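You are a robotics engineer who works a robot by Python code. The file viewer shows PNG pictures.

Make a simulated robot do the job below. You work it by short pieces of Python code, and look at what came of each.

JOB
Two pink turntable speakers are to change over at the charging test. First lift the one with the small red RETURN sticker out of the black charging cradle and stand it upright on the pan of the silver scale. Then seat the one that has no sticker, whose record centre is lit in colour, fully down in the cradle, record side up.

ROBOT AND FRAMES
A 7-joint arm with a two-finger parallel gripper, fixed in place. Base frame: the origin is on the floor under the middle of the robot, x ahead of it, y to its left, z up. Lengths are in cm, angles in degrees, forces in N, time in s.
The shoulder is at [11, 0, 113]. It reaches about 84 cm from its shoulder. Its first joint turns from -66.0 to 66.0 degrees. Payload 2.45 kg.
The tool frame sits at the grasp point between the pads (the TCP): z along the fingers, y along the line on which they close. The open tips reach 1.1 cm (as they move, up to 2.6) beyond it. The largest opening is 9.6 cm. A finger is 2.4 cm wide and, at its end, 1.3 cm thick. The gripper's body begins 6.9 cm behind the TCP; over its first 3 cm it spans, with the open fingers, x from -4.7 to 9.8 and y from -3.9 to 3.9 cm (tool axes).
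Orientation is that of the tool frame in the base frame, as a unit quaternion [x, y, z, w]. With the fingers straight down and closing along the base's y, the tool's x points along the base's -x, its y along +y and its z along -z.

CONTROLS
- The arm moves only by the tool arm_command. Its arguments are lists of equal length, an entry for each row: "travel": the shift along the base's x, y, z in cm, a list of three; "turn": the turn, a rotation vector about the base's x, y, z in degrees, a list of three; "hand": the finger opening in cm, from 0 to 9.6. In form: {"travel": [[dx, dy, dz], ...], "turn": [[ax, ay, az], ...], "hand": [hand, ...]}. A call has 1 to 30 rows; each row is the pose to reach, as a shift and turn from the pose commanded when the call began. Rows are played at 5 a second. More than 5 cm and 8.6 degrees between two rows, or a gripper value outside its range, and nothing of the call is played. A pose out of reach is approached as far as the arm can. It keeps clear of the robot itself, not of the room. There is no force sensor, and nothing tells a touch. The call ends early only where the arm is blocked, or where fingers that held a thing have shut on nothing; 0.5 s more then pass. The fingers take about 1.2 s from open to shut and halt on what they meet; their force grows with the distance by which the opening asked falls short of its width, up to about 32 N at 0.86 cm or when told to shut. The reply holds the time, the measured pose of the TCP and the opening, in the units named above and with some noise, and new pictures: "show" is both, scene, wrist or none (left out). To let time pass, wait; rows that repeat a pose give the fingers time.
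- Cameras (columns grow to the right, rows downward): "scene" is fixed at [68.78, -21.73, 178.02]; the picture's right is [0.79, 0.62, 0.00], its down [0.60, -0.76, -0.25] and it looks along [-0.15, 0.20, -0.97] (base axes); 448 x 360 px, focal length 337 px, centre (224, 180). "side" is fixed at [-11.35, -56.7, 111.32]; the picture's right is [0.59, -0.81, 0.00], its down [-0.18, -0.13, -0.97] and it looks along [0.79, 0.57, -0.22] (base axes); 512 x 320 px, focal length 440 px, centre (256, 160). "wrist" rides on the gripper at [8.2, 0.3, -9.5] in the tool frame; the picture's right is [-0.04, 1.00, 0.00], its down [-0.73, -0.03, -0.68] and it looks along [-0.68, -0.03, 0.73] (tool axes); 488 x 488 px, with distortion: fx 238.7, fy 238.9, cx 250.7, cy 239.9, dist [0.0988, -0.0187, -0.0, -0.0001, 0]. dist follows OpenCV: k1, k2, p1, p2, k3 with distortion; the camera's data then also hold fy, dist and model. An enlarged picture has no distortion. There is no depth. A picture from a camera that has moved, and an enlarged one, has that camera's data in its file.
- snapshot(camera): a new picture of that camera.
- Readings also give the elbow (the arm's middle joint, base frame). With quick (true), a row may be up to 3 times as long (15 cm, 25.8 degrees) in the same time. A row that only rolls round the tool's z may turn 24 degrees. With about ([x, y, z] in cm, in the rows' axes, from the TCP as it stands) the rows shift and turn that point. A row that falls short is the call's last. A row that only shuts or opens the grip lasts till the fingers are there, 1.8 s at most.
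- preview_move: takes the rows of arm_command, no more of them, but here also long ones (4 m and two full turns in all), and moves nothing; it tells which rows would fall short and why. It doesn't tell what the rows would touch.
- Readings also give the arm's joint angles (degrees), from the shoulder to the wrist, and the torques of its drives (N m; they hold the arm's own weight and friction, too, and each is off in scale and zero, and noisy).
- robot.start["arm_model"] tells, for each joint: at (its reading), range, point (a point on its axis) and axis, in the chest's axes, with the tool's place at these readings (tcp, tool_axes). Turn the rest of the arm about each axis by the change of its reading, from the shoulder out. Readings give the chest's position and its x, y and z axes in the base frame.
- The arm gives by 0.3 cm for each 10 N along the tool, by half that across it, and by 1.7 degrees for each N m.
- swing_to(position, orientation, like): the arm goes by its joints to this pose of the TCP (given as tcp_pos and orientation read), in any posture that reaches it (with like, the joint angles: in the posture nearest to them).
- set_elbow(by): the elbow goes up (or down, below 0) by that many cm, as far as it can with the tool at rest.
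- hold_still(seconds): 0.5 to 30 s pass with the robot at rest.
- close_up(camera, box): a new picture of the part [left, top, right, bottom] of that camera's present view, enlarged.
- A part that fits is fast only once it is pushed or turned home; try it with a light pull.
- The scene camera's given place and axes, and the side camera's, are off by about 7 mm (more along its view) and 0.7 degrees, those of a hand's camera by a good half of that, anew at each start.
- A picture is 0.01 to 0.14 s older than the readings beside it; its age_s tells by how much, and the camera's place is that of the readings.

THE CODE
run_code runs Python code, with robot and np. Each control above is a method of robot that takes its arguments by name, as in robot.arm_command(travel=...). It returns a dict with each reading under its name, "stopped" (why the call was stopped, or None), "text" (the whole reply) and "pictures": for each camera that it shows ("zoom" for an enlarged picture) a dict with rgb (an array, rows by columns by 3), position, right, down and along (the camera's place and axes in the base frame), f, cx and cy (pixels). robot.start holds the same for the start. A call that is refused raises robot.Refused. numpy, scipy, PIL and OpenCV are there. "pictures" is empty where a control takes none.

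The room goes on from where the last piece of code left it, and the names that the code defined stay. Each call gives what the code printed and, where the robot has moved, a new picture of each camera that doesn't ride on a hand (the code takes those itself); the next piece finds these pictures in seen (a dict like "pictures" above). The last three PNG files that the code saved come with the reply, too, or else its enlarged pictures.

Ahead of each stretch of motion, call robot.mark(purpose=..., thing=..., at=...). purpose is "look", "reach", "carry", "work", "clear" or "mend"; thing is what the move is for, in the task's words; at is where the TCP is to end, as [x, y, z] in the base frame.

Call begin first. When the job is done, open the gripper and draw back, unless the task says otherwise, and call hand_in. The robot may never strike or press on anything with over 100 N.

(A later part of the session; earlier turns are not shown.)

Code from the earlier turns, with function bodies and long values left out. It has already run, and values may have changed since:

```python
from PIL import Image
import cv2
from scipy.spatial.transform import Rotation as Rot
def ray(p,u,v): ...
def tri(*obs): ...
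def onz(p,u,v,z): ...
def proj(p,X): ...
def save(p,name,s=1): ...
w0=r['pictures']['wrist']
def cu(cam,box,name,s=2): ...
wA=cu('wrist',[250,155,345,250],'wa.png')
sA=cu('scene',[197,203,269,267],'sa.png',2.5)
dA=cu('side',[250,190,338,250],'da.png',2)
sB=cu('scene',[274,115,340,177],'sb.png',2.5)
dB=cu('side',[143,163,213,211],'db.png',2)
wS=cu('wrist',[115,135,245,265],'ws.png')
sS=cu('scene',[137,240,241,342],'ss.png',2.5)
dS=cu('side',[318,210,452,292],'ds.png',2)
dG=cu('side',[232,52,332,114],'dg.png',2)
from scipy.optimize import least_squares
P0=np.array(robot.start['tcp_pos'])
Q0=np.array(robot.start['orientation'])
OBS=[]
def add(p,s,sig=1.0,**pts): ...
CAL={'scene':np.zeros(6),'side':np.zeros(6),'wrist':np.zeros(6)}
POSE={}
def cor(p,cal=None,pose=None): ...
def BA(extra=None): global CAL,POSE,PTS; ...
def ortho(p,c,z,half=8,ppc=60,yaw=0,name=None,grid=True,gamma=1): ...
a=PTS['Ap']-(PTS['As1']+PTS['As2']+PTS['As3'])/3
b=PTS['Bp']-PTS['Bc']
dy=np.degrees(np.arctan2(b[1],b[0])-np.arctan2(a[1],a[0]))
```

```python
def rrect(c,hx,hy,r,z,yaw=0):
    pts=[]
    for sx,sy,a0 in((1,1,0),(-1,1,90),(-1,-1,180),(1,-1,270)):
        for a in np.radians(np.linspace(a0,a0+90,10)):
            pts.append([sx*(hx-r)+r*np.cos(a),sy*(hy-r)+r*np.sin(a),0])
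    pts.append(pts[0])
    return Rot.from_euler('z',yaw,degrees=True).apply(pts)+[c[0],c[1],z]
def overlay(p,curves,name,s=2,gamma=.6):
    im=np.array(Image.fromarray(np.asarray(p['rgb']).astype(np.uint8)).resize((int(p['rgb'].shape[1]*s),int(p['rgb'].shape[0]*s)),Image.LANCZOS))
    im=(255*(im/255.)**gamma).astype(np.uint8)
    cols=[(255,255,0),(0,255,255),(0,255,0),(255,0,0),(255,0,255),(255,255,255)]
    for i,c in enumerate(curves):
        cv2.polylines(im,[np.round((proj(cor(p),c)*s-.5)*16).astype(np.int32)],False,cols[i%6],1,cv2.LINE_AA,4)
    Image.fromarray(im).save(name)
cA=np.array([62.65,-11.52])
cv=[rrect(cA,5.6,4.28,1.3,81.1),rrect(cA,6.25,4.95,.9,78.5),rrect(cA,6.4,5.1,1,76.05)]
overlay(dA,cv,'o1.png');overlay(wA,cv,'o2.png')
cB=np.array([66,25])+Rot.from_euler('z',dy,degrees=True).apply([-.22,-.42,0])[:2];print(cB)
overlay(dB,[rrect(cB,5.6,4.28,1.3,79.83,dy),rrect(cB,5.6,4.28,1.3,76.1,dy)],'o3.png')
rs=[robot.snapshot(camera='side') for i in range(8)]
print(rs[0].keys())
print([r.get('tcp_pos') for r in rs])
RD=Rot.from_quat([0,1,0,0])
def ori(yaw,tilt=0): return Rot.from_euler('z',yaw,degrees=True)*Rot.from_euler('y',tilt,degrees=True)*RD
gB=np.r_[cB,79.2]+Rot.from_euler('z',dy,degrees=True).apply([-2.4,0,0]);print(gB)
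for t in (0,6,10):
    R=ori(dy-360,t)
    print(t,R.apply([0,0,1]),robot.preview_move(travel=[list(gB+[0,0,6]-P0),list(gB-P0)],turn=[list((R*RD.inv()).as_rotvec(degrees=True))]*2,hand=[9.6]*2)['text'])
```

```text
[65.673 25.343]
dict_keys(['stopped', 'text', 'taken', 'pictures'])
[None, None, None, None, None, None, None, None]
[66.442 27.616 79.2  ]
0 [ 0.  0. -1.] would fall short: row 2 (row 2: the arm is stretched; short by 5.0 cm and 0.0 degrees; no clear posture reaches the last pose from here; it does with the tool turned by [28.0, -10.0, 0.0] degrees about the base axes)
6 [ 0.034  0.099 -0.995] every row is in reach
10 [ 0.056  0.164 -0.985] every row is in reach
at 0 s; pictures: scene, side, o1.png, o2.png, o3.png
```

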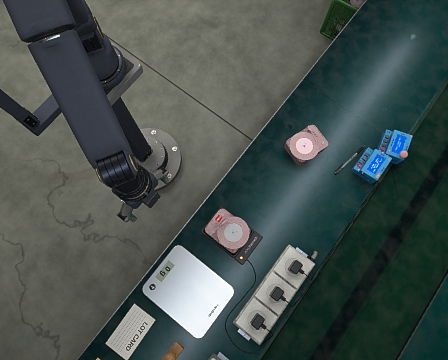

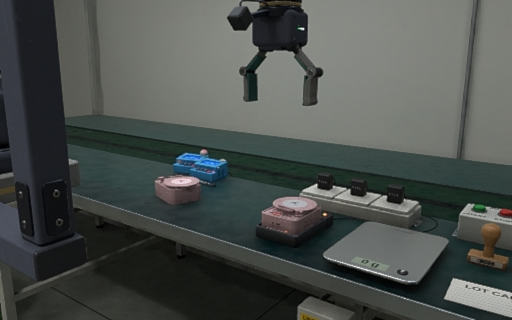

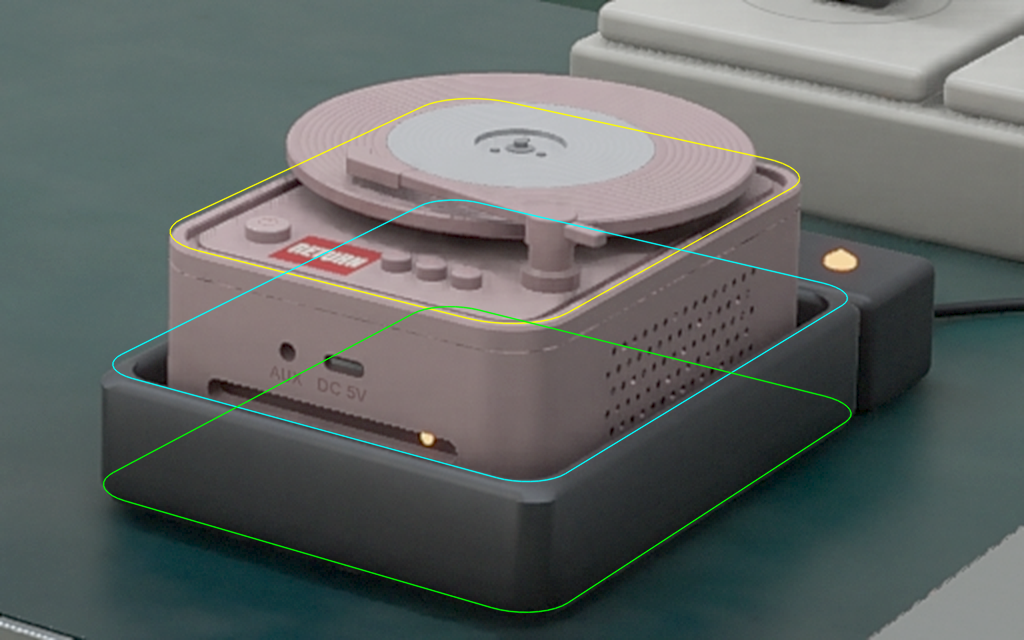

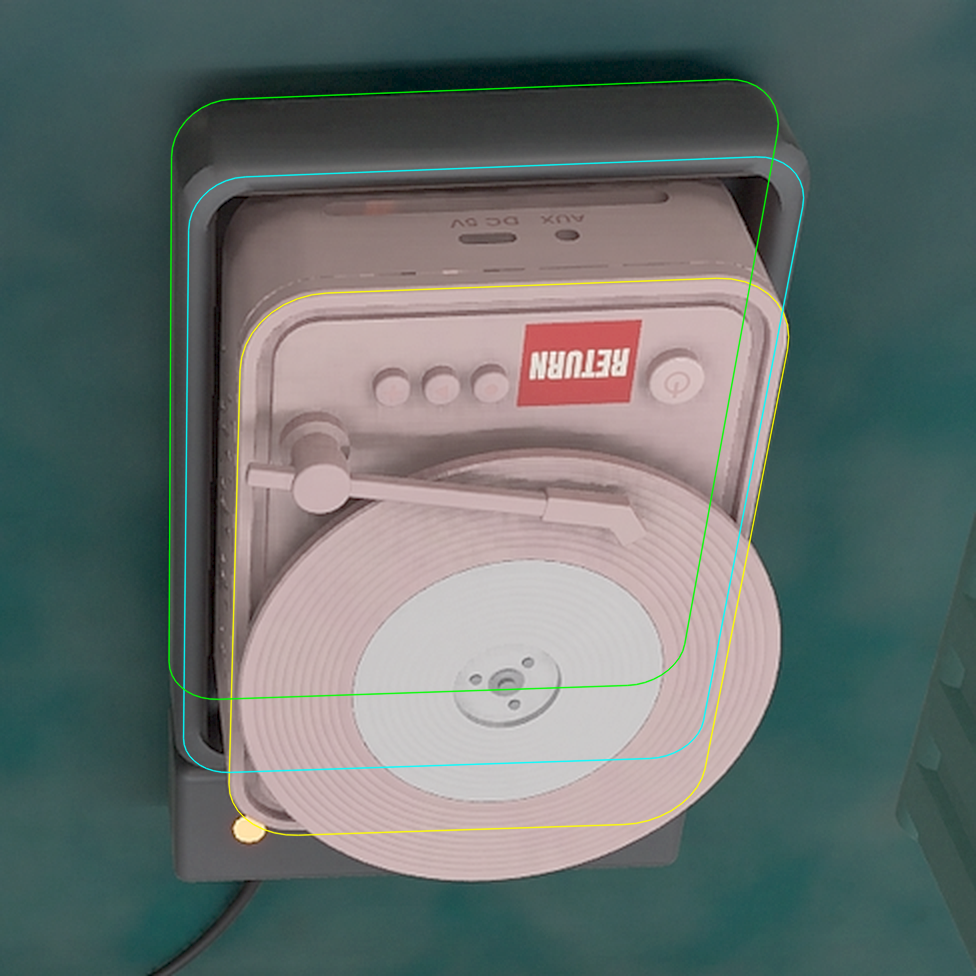

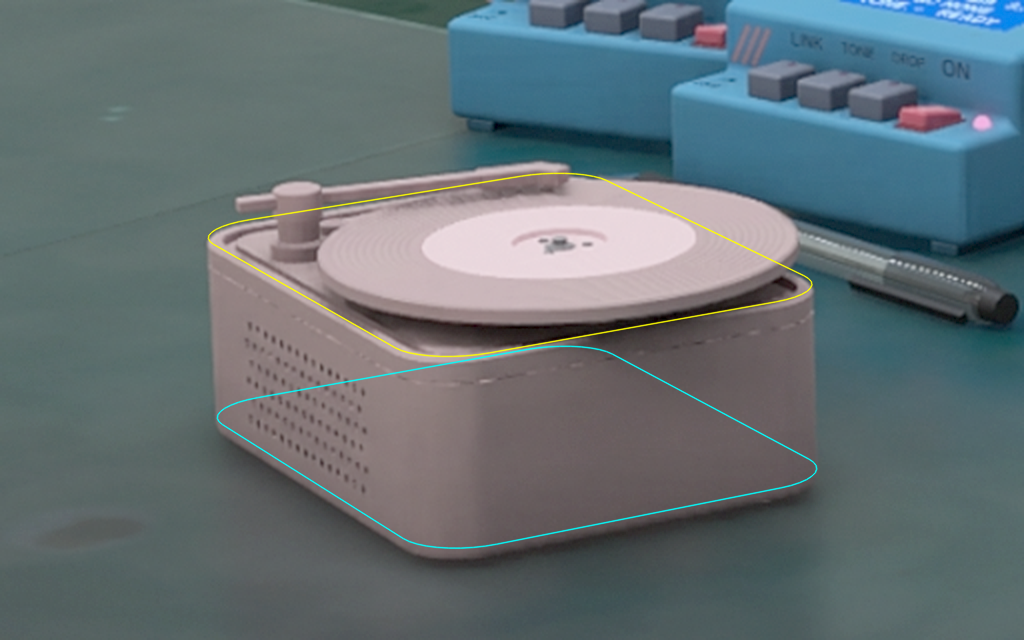

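```python
from scipy.interpolate import BSpline
CP=np.array([45.49,-19.02,105.88]);CR=RD;CH=9.6;NP=0
def ease(t): return t*t*(3-2*t)
def path(ctrl,n):
    c=np.array([CP]+[np.array(x,float) for x in ctrl]);k=min(2,len(c)-1)
    kn=np.r_[[0]*k,np.linspace(0,1,len(c)-k+1),[1]*k]
    X=BSpline(kn,c,k)(np.linspace(0,1,600));L=np.r_[0,np.cumsum(np.linalg.norm(np.diff(X,axis=0),axis=1))]
    s=ease(np.arange(1,n+1)/n)
    return np.c_[[np.interp(s*L[-1],L,X[:,i]) for i in range(3)]].T,s
def rows(ctrl,n,R=None,hand=None,rw=(0,1),hw=(0,1)):
    X,s=path(ctrl,n);R=CR if R is None else R;hand=CH if hand is None else hand
    rv=(R*CR.inv()).as_rotvec(degrees=True);t=np.arange(1,n+1)/n
    sr=ease(np.clip((t-rw[0])/(rw[1]-rw[0]),0,1));sh=np.clip((t-hw[0])/(hw[1]-hw[0]),0,1)
    return dict(travel=(X-CP).tolist(),turn=np.outer(sr,rv).tolist(),hand=np.clip(CH+(hand-CH)*sh,0,9.6).tolist())
def play(a):
    global CP,CR,CH,LAST,NP
    r=robot.arm_command(**a)
    CP=CP+a['travel'][-1];CR=Rot.from_rotvec(a['turn'][-1],degrees=True)*CR;CH=a['hand'][-1];LAST=r;NP+=1
    print(r['text']);print('stopped',r['stopped'],'cmd',CP,'rot err',(Rot.from_quat(r['orientation'])*CR.inv()).as_rotvec(degrees=True))
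    return r
def wcu(box,name,s=2):
    p=robot.close_up(camera='wrist',box=box)['pictures']['zoom'] if box else robot.snapshot(camera='wrist')['pictures']['wrist']
    p.update(cam='wrist',tcp_pos=np.array(LAST['tcp_pos']),orientation=np.array(LAST['orientation']),pose=NP);save(p,name,s);return p
def cu(cam,box,name,s=2):
    p=robot.close_up(camera=cam,box=box)['pictures']['zoom'];save(p,name,s);p['cam']=cam;return p
robot.mark(purpose='reach',thing='pink speaker with the RETURN sticker',at=[60.4,-11.5,80.3])
play(rows([[60.4,-11.5,96],[60.4,-11.5,86]],12))
w1=wcu(None,'w1.png');w1z=wcu([165,90,345,270],'w1z.png');d1z=cu('side',[225,140,345,250],'d1.png')
```

```text
time_s: 2.8
tcp_pos: [60.31, -11.51, 86.12]
orientation: [0.0, 1.0, -0.001, 0.0]
finger_gap: 9.56
joint angles: [13.8, 57.7, 1.1, 80.2, -1.5, 42.2, -12.1]
joint torques: [-0.12, -14.0, 0.18, -4.11, -0.04, -0.21, 0.09]
elbow: [39.09, -6.67, 128.17]
joints allow a turn about the tool's z of: [220.0, -190.0]
chest position: [10.99, 0.06, 113.02]
chest axes: [[1.0, 0.0, 0.0], [0.0, 1.0, 0.0], [0.0, 0.0, 1.0]]
stopped None cmd [ 60.4 -11.5  86. ] rot err [-0.115  0.     0.   ]
at 3 s; pictures: scene, side, w1.png, w1z.png, d1.png
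```

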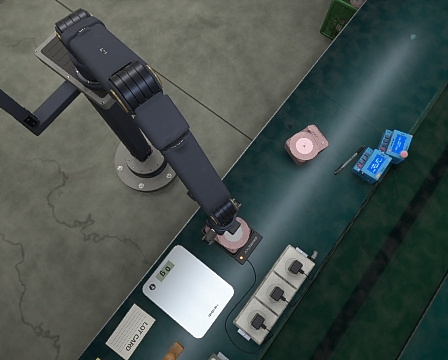

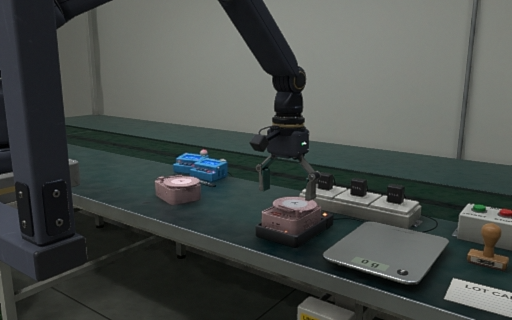

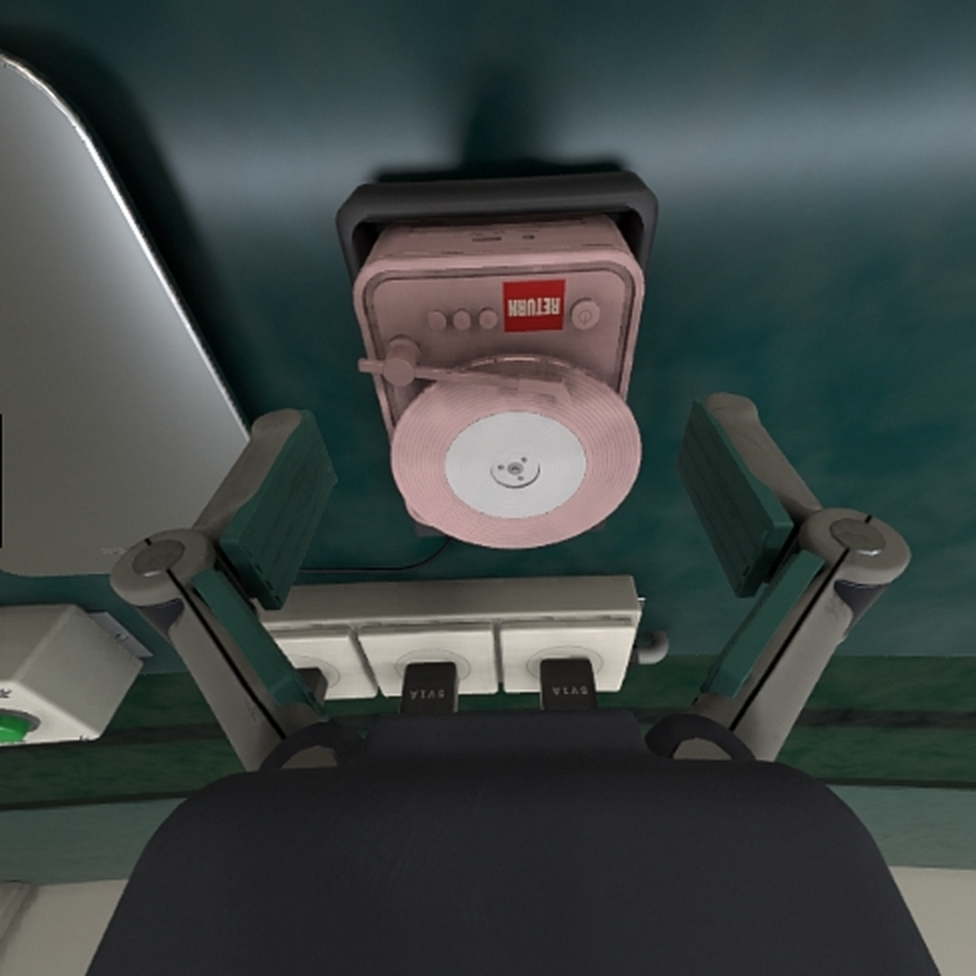

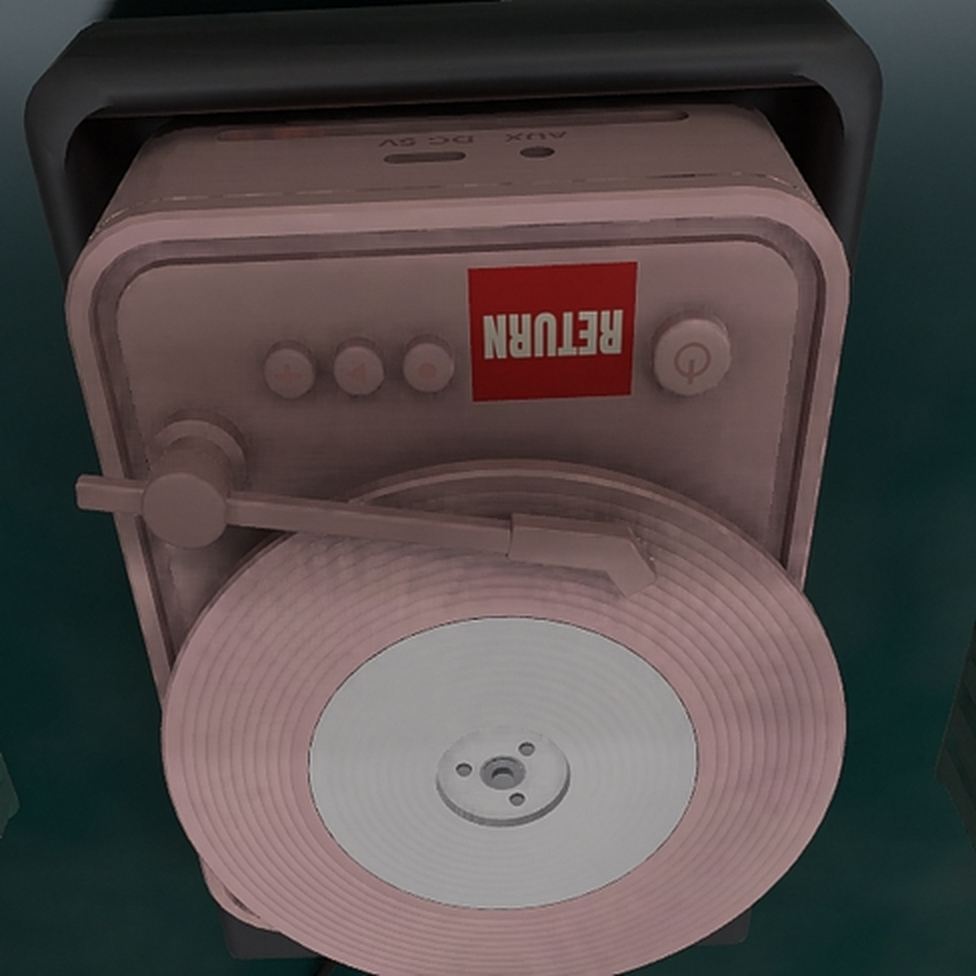

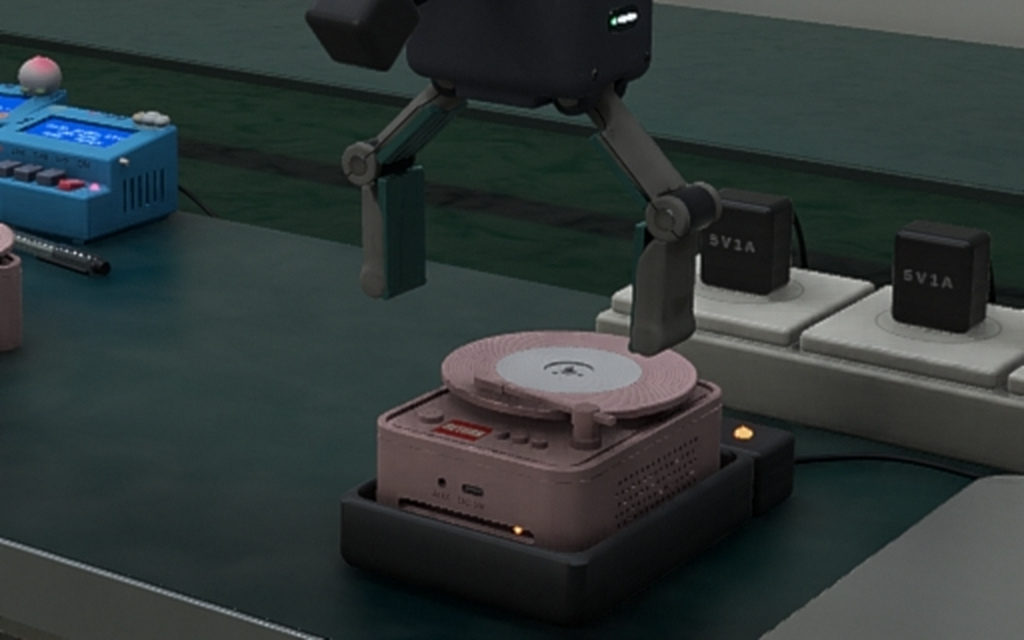

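```python
OLD=dict(PTS)
add(w1z,2,1.2,st1=(468,269),st2=(637,262),st3=(631,394),st4=(472,402),Ak=(691,360),Ap=(185,511),Ab1=(427,371),Ab2=(358,373),Ab3=(289,375),As1=(464,769),As2=(527,749),As3=(517,799),tail=(77,495))
add(sA,2.5,tail=(240,449));add(wA,2,tail=(248,478))
add(w1,2,0.7,hL1=(857,535),hR1=(153,556));add(d1z,2,hL1=(357,164),hR1=(665,219))
print(w1['position'],w1z['position'])
P1=np.array([60.35,-11.51,86.06])
def extra(D):
    Pm=np.array([45.46,-19.05,105.91])
    return np.r_[(D['hL1']-P1-D['hL']+Pm)/.08,(D['hR1']-P1-D['hR']+Pm)/.08,(D['pen'][2]-.42-D['card'][2])/.12,(D['tab1'][2]-D['tab2'][2])/.03,(D['st1'][2]-D['st3'][2])/.02,(D['st2'][2]-D['st4'][2])/.02]
BA(extra)
ks=['st1','st2','st3','st4','Ak','Ap','As1','As2','As3'];sh=np.mean([PTS[k]-OLD[k] for k in ks],0);print('shift',sh)
ortho(w1z,cA+sh[:2],81.05+sh[2],name='o1.png',gamma=.7);ortho(sA,cA+sh[:2],81.05+sh[2],name='o2.png',gamma=.7);
```

```text
[ 52.25 -11.3   95.53] [ 52.25 -11.3   95.53]
rms 0.3682058062099494 max 2.6218053018942555
{'scene': array([-0.382,  0.707,  0.359,  0.55 ,  0.29 , -0.189]), 'side': array([-0.201,  0.265, -0.076, -0.019, -0.207,  0.142]), 'wrist': array([-0.198,  0.026,  0.211, -0.247,  0.111, -0.03 ])} {0: array([ 0.018, -0.022,  0.011,  0.01 , -0.005,  0.001]), 1: array([-0.013,  0.023, -0.016,  0.018,  0.022,  0.003])}
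Ab1 [ 58.725 -11.844  81.341] [0.182 0.083 0.124]
Ab2 [ 58.713 -12.615  81.346] [0.181 0.083 0.124]
Ab3 [ 58.706 -13.382  81.349] [0.181 0.083 0.124]
Ak [58.729 -8.926 81.379] [0.182 0.085 0.126]
Ap [ 59.731 -14.557  82.45 ] [0.181 0.081 0.121]
As1 [ 64.215 -11.662  81.789] [0.188 0.086 0.127]
As2 [ 63.888 -10.801  81.783] [0.188 0.086 0.127]
As3 [ 64.808 -10.946  81.784] [0.191 0.087 0.136]
Bc [65.438 23.547 80.754] [0.224 0.174 0.147]
Bp [63.652 28.993 81.291] [0.231 0.195 0.151]
Bs1 [65.855 23.25  80.632] [0.224 0.173 0.147]
Bs2 [65.525 24.117 80.622] [0.225 0.176 0.148]
H [ 72.927 -29.768  77.696] [0.221 0.115 0.14 ]
card [ 61.619 -43.603  75.992] [0.216 0.144 0.167]
card2 [ 53.971 -44.011  75.992] [0.212 0.152 0.169]
d1 [ 54.119 -34.567  77.684] [0.194 0.109 0.139]
d2 [ 54.131 -28.536  77.697] [0.189 0.099 0.138]
d3 [ 56.503 -28.552  77.691] [0.192 0.098 0.138]
d4 [ 56.498 -34.55   77.693] [0.197 0.107 0.139]
hL [ 44.275 -12.904 109.51 ] [0.169 0.071 0.096]
hL1 [59.178 -5.379 89.668] [0.178 0.089 0.109]
hR [ 44.268 -25.179 109.499] [0.17  0.068 0.097]
hR1 [ 59.165 -17.67   89.665] [0.177 0.082 0.109]
led [ 70.404 -15.115  78.544] [0.2   0.095 0.141]
pen [78.341 23.557 76.363] [0.253 0.192 0.162]
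st1 [ 57.742 -11.341  81.111] [0.18  0.083 0.123]
st2 [57.752 -9.558 81.109] [0.181 0.085 0.123]
st3 [59.218 -9.539 81.108] [0.182 0.085 0.123]
st4 [ 59.219 -11.342  81.116] [0.183 0.084 0.123]
tab1 [ 81.725 -31.712  76.118] [0.239 0.126 0.173]
tab2 [ 85.65  -31.701  76.119] [0.249 0.131 0.173]
tail [ 59.551 -15.718  82.355] [0.183 0.083 0.133]
tipm [ 44.315 -14.195 104.79 ] [0.113 0.106 0.091]
tipp [ 46.665 -14.262 104.795] [0.113 0.104 0.092]
shift [-0.033  0.017  0.097]
at 3 s; pictures: o1.png, o2.png
```

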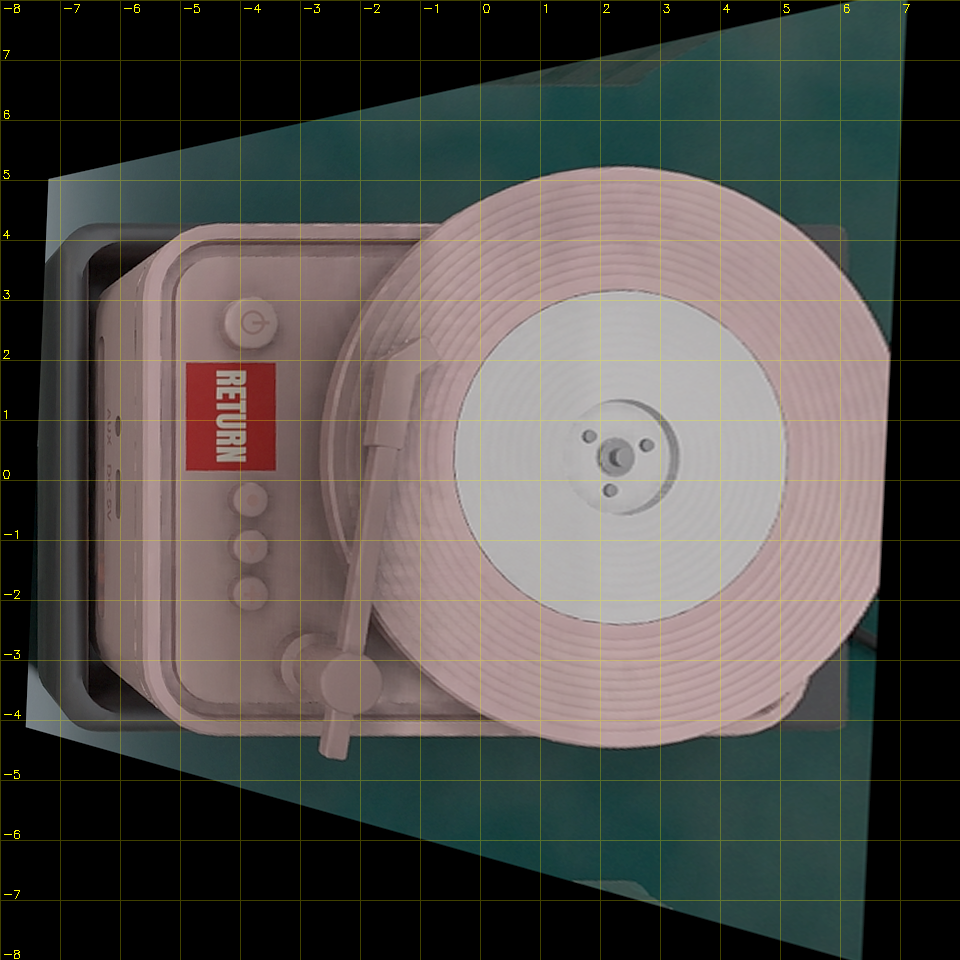

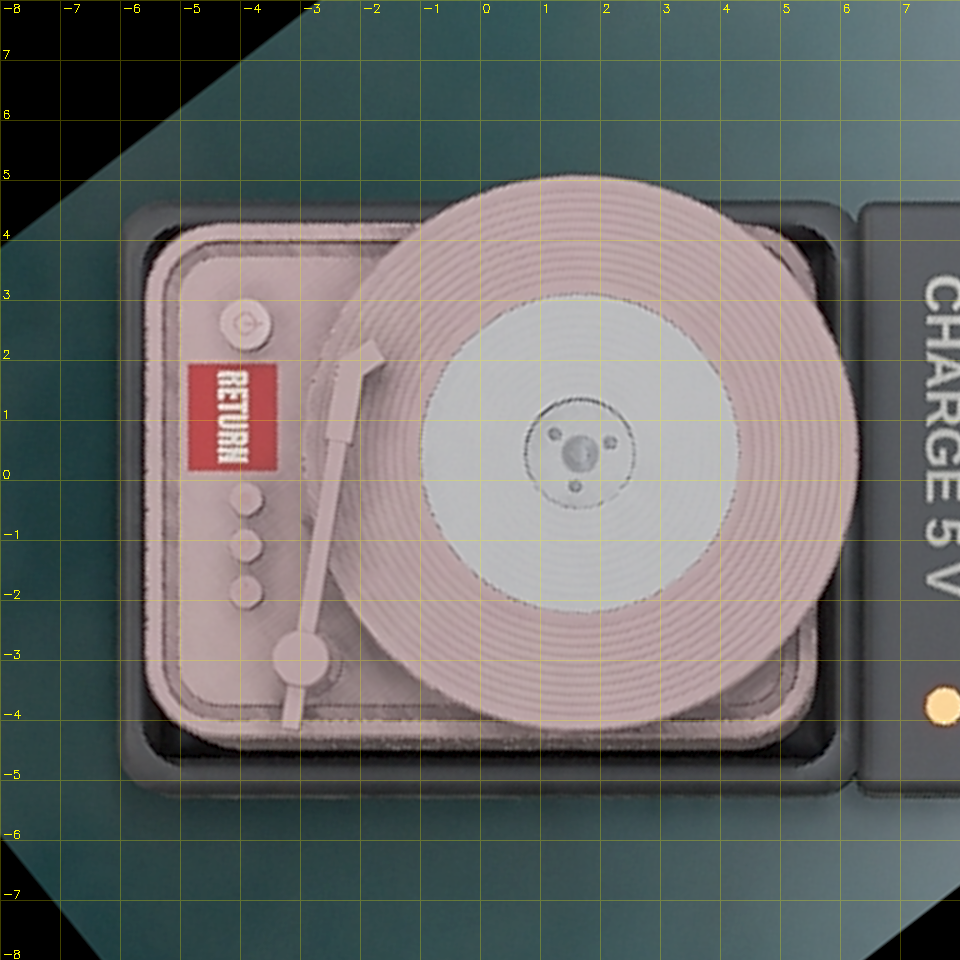

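```python
cA=cA+sh[:2]
robot.mark(purpose='reach',thing='pink speaker with the RETURN sticker',at=[60.45,-11.5,80.35])
a=rows([[60.48,-11.5,80.35]],6)
a['travel'].append(a['travel'][-1]);a['turn'].append(a['turn'][-1]);a['hand'].append(7.5)
play(a)
w2=wcu(None,'w2.png');d2z=cu('side',[238,170,342,250],'d2.png')
```

```text
time_s: 5.2
tcp_pos: [60.47, -11.51, 80.36]
orientation: [0.0, 1.0, -0.001, 0.0]
finger_gap: 8.52
joint angles: [13.7, 65.3, 1.0, 77.2, -1.5, 37.4, -12.0]
joint torques: [-0.32, -13.78, 0.35, -3.86, -0.01, -0.1, 0.09]
elbow: [40.69, -7.28, 123.91]
joints allow a turn about the tool's z of: [220.0, -190.0]
chest position: [10.99, 0.06, 113.02]
chest axes: [[1.0, 0.0, 0.0], [0.0, 1.0, 0.0], [0.0, 0.0, 1.0]]
stopped None cmd [ 60.48 -11.5   80.35] rot err [-0.115  0.     0.   ]
at 5 s; pictures: scene, side, w2.png, d2.png
```

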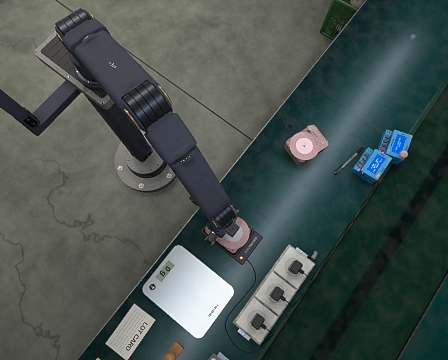

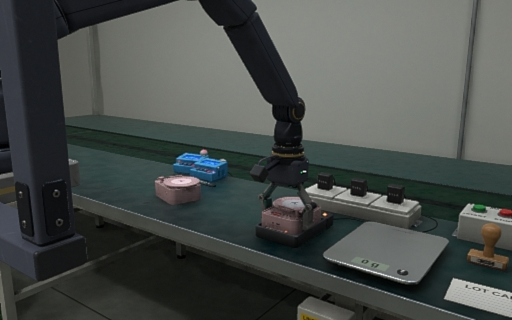

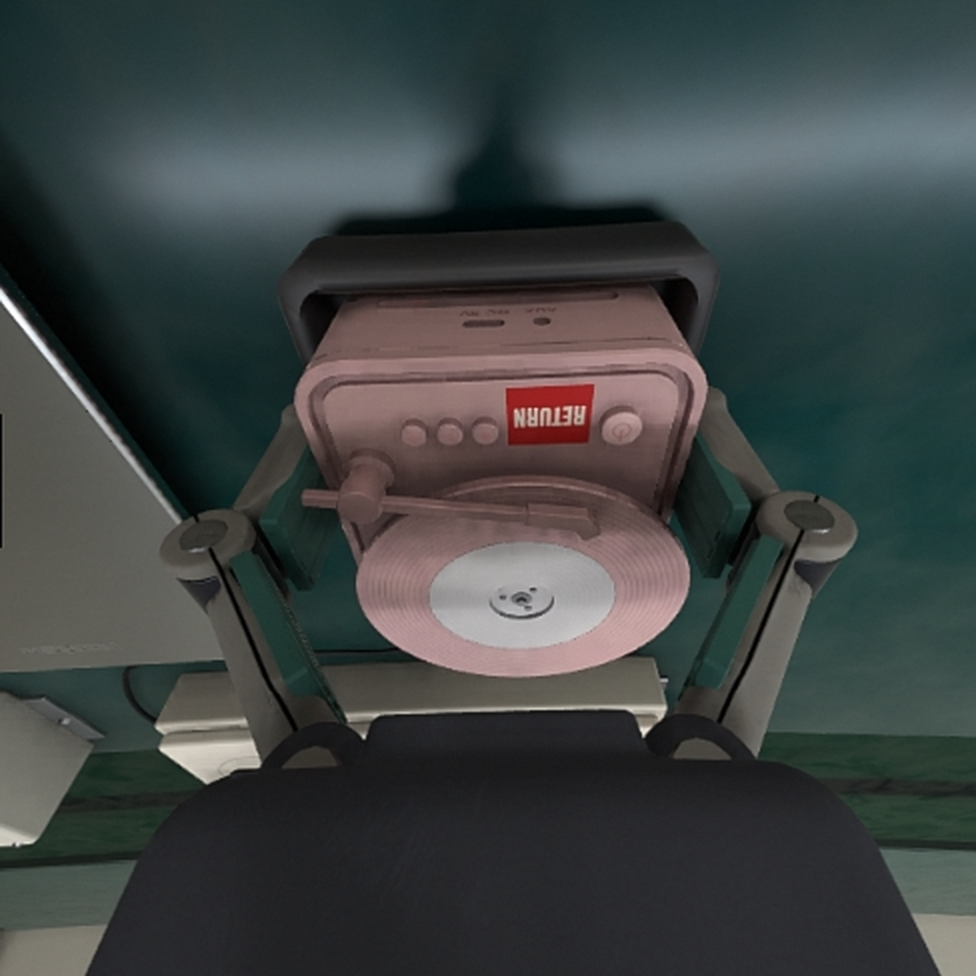

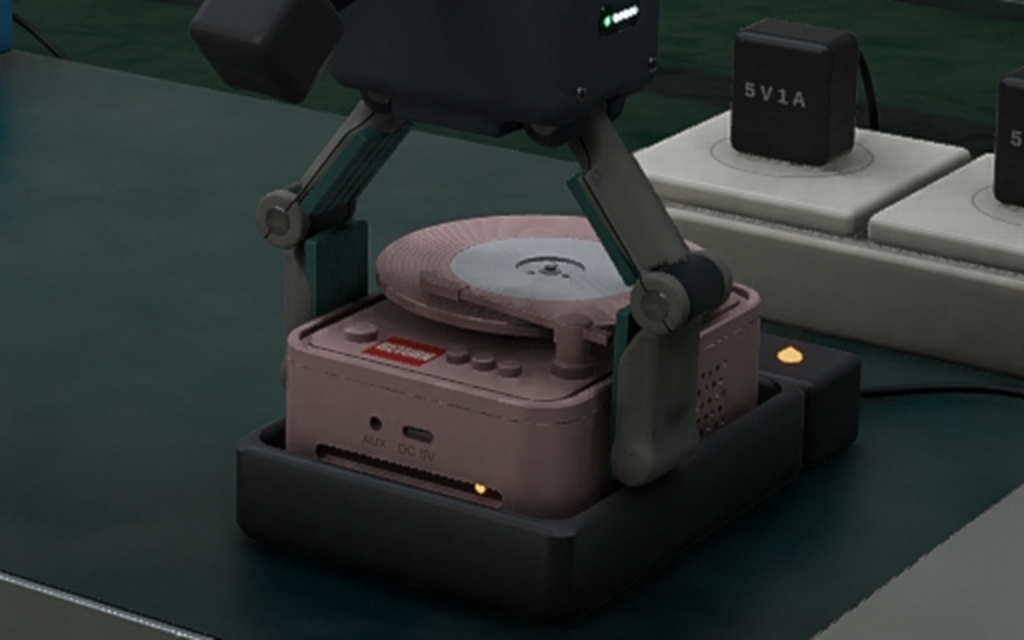

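```python
w2z=wcu([140,130,365,355],'w2z.png')
robot.mark(purpose='carry',thing='pink speaker with the RETURN sticker',at=[62.85,-31.55,80.85])
play(rows([[60.48,-11.5,84.0]],5))
w3z=wcu([140,130,365,355],'w3z.png');d3z=cu('side',[238,170,342,250],'d3.png')
for uv in [(465,48),(957,455),(645,868),(152,432)]: print(onz(cor(sS),uv[0]/2.5,uv[1]/2.5,77.69))
```

```text
time_s: 6.6
tcp_pos: [60.64, -11.47, 83.86]
orientation: [0.0, 1.0, -0.001, 0.0]
finger_gap: 8.52
joint angles: [13.6, 60.6, 1.1, 78.8, -1.5, 40.6, -11.9]
joint torques: [-0.18, -15.15, 0.19, -4.86, -0.02, -0.1, 0.11]
elbow: [39.59, -6.91, 126.39]
joints allow a turn about the tool's z of: [220.0, -190.0]
chest position: [10.99, 0.06, 113.02]
chest axes: [[1.0, 0.0, 0.0], [0.0, 1.0, 0.0], [0.0, 0.0, 1.0]]
stopped None cmd [ 60.48 -11.5   84.  ] rot err [-0.115  0.     0.   ]
[ 53.625 -23.638  77.69 ]
[ 74.425 -23.841  77.69 ]
[ 74.168 -39.529  77.69 ]
[ 53.459 -39.207  77.69 ]
at 7 s; pictures: scene, side, w2z.png, w3z.png, d3.png
```

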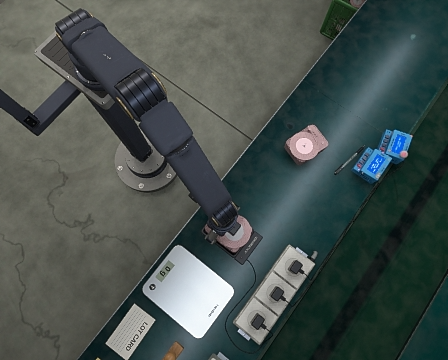

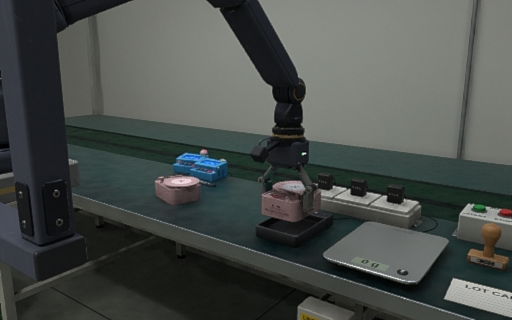

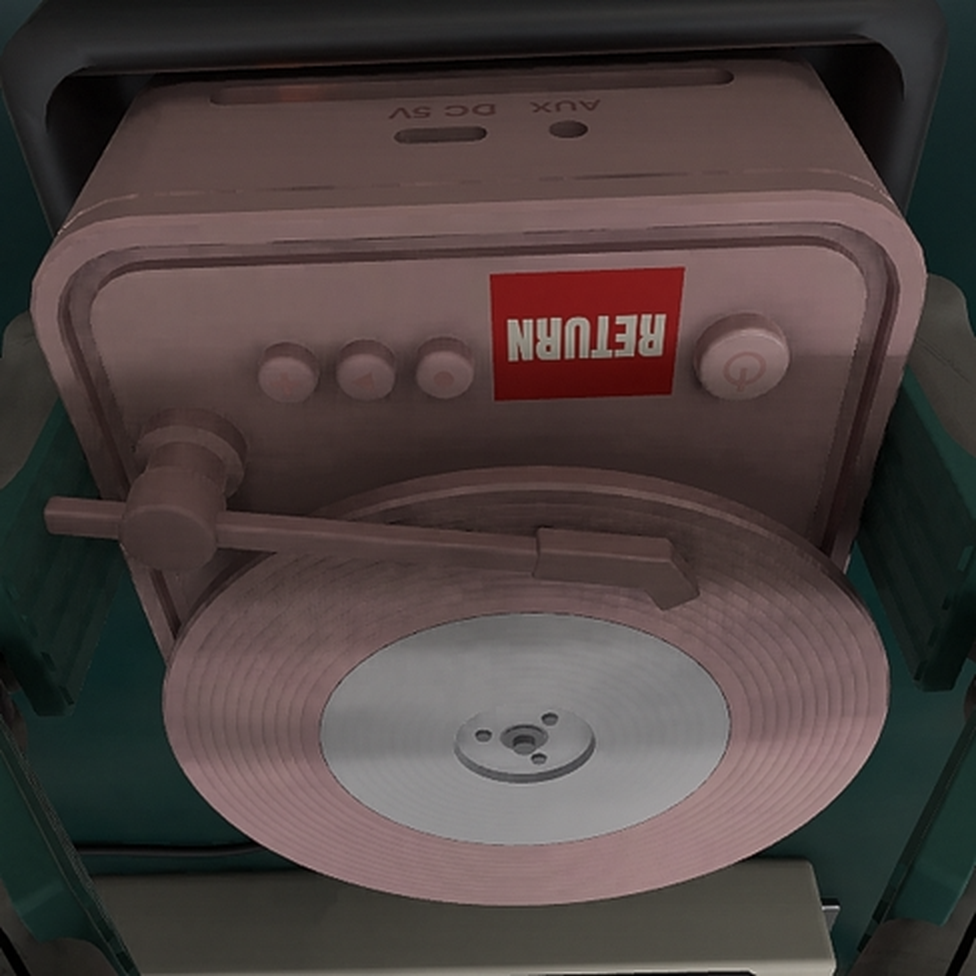

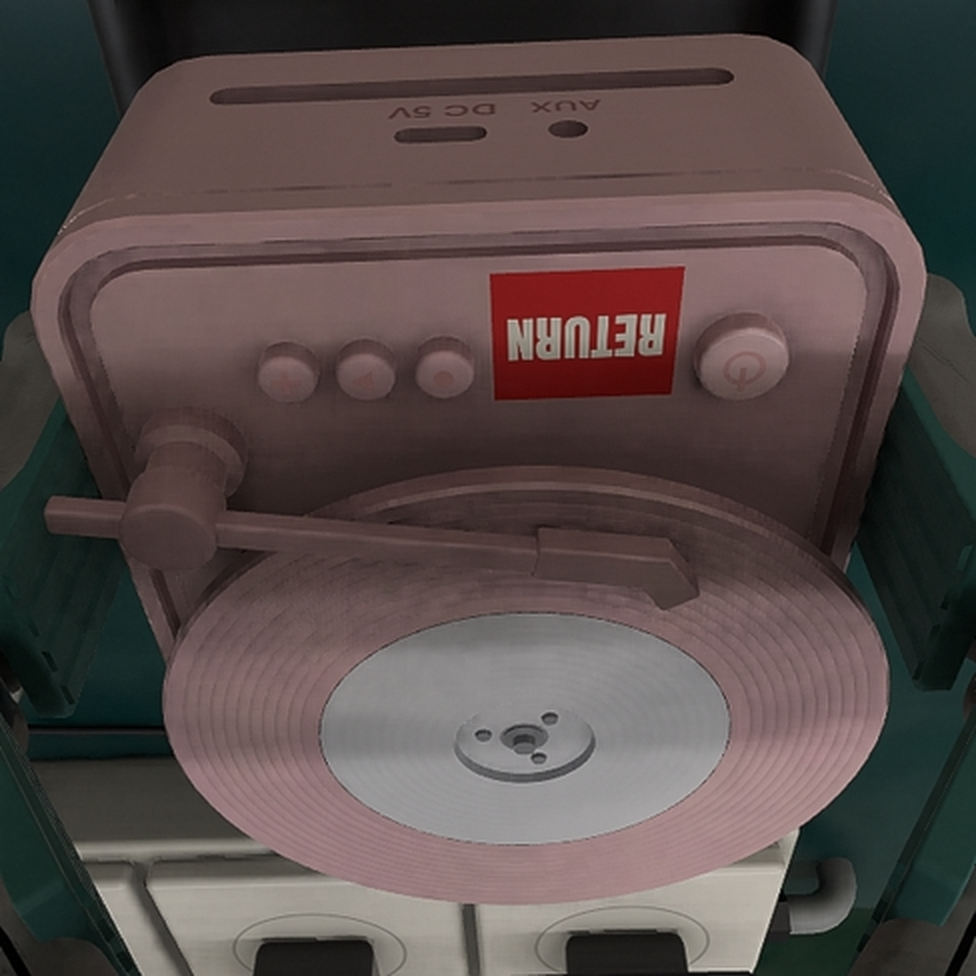

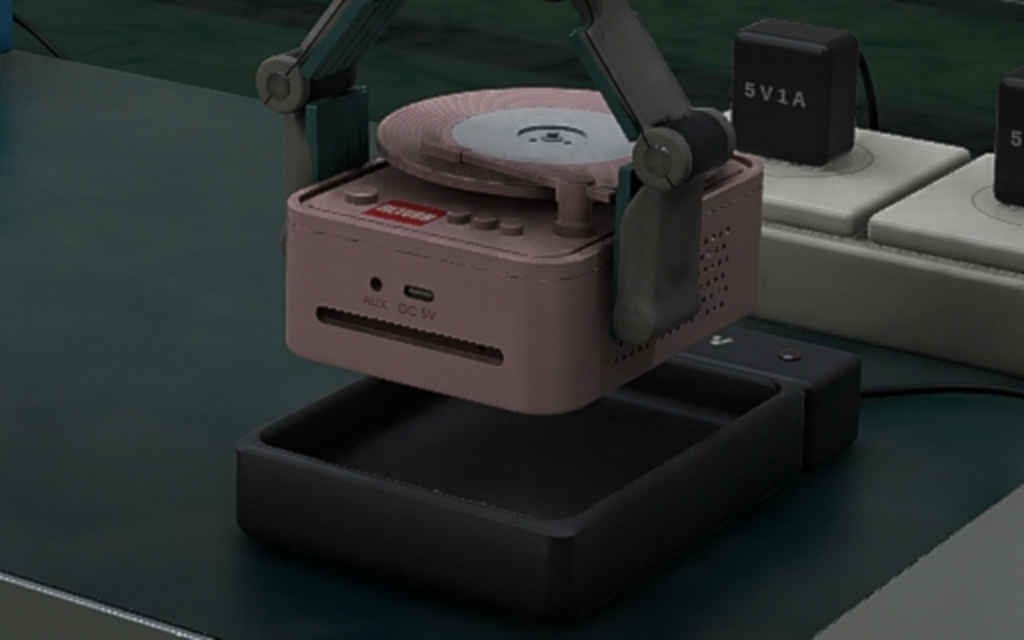

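```python
c=cA+[.12,.02]
overlay(d3z,[rrect(c,5.6,4.28,1.3,81.15+3.52),rrect(c,5.6,4.28,1.3,77.17+3.52)],'o1.png',s=3)
```

```text
at 7 s; pictures: o1.png
```

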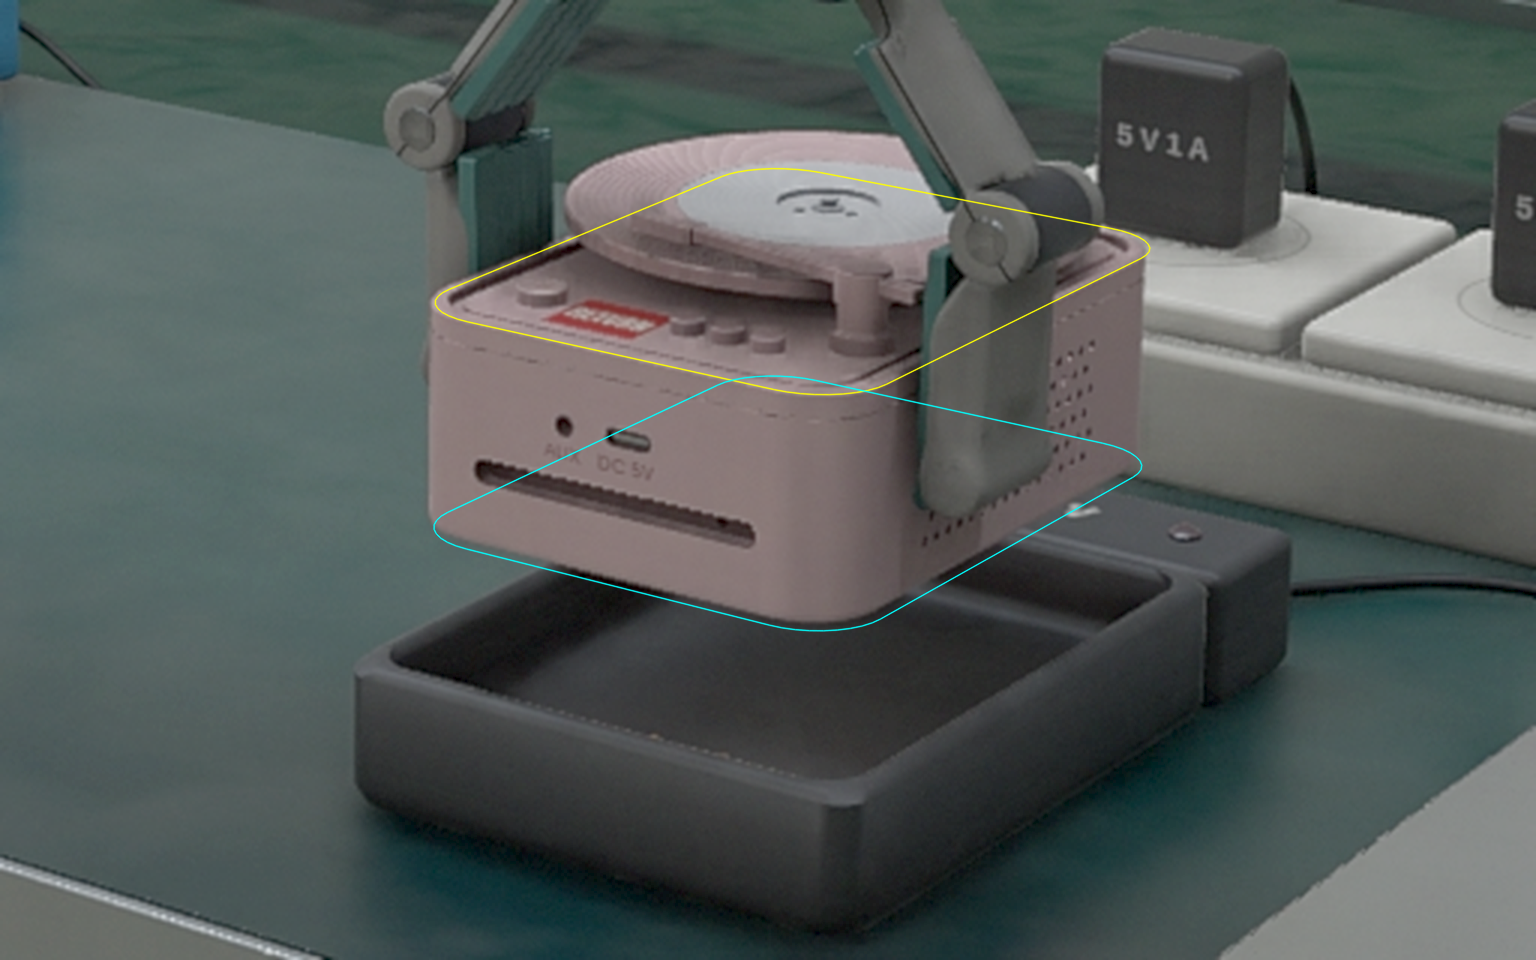

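```python
def cat(a,b): return {k:a[k]+b[k] for k in a}
def tail(a,pts,hand=None):
    return cat(a,dict(travel=[list(np.array(p)-CP) for p in pts],turn=[a['turn'][-1]]*len(pts),hand=[a['hand'][-1] if hand is None else hand]*len(pts)))
def path(ctrl,n):
    c=np.array([CP]+[np.array(x,float) for x in ctrl]);k=min(2,len(c)-1)
    kn=np.r_[[0]*k,np.linspace(0,1,len(c)-k+1),[1]*k]
    X=BSpline(kn,c,k)(np.linspace(0,1,600));L=np.r_[0,np.cumsum(np.linalg.norm(np.diff(X,axis=0),axis=1))]
    t=np.arange(1,n+1)/n
    s=ease(t) if n<9 else .4*ease(t)+.6*t**3*(10-15*t+6*t*t)
    return np.c_[[np.interp(s*L[-1],L,X[:,i]) for i in range(3)]].T,s
robot.mark(purpose='carry',thing='pink speaker with the RETURN sticker',at=[62.5,-31.55,80.85])
a=rows([[60.9,-15.5,85.2],[62.5,-31.55,85.2],[62.5,-31.55,80.85]],14)
print(np.array(a['travel'])+CP)
play(a)
w4z=wcu([140,130,365,355],'w4z.png',1);d4z=cu('side',[318,195,452,292],'d4.png');s4=cu('scene',[197,203,269,267],'s4.png',2.5)
```

```text
[[ 60.498 -11.667  84.049]
 [ 60.561 -12.278  84.213]
 [ 60.681 -13.429  84.465]
 [ 60.855 -15.13   84.74 ]
 [ 61.077 -17.312  84.974]
 [ 61.332 -19.846  85.128]
 [ 61.604 -22.566  85.196]
 [ 61.875 -25.285  85.141]
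 [ 62.125 -27.793  84.766]
 [ 62.328 -29.823  83.95 ]
 [ 62.45  -31.048  82.753]
 [ 62.492 -31.474  81.655]
 [ 62.5   -31.547  81.025]
 [ 62.5   -31.55   80.85 ]]
time_s: 9.7
tcp_pos: [62.51, -31.52, 80.86]
orientation: [0.0, 1.0, -0.001, 0.0]
finger_gap: 8.52
joint angles: [32.0, 85.4, 2.1, 30.0, -2.4, 64.6, -30.8]
joint torques: [0.28, -15.44, 0.63, -5.13, 0.12, -0.36, 0.07]
elbow: [38.39, -17.06, 112.59]
joints allow a turn about the tool's z of: [210.0, -150.0]
chest position: [10.99, 0.06, 113.02]
chest axes: [[1.0, 0.0, 0.0], [0.0, 1.0, 0.0], [0.0, 0.0, 1.0]]
stopped None cmd [ 62.5  -31.55  80.85] rot err [-0.115  0.     0.   ]
at 10 s; pictures: scene, side, w4z.png, d4.png, s4.png
```

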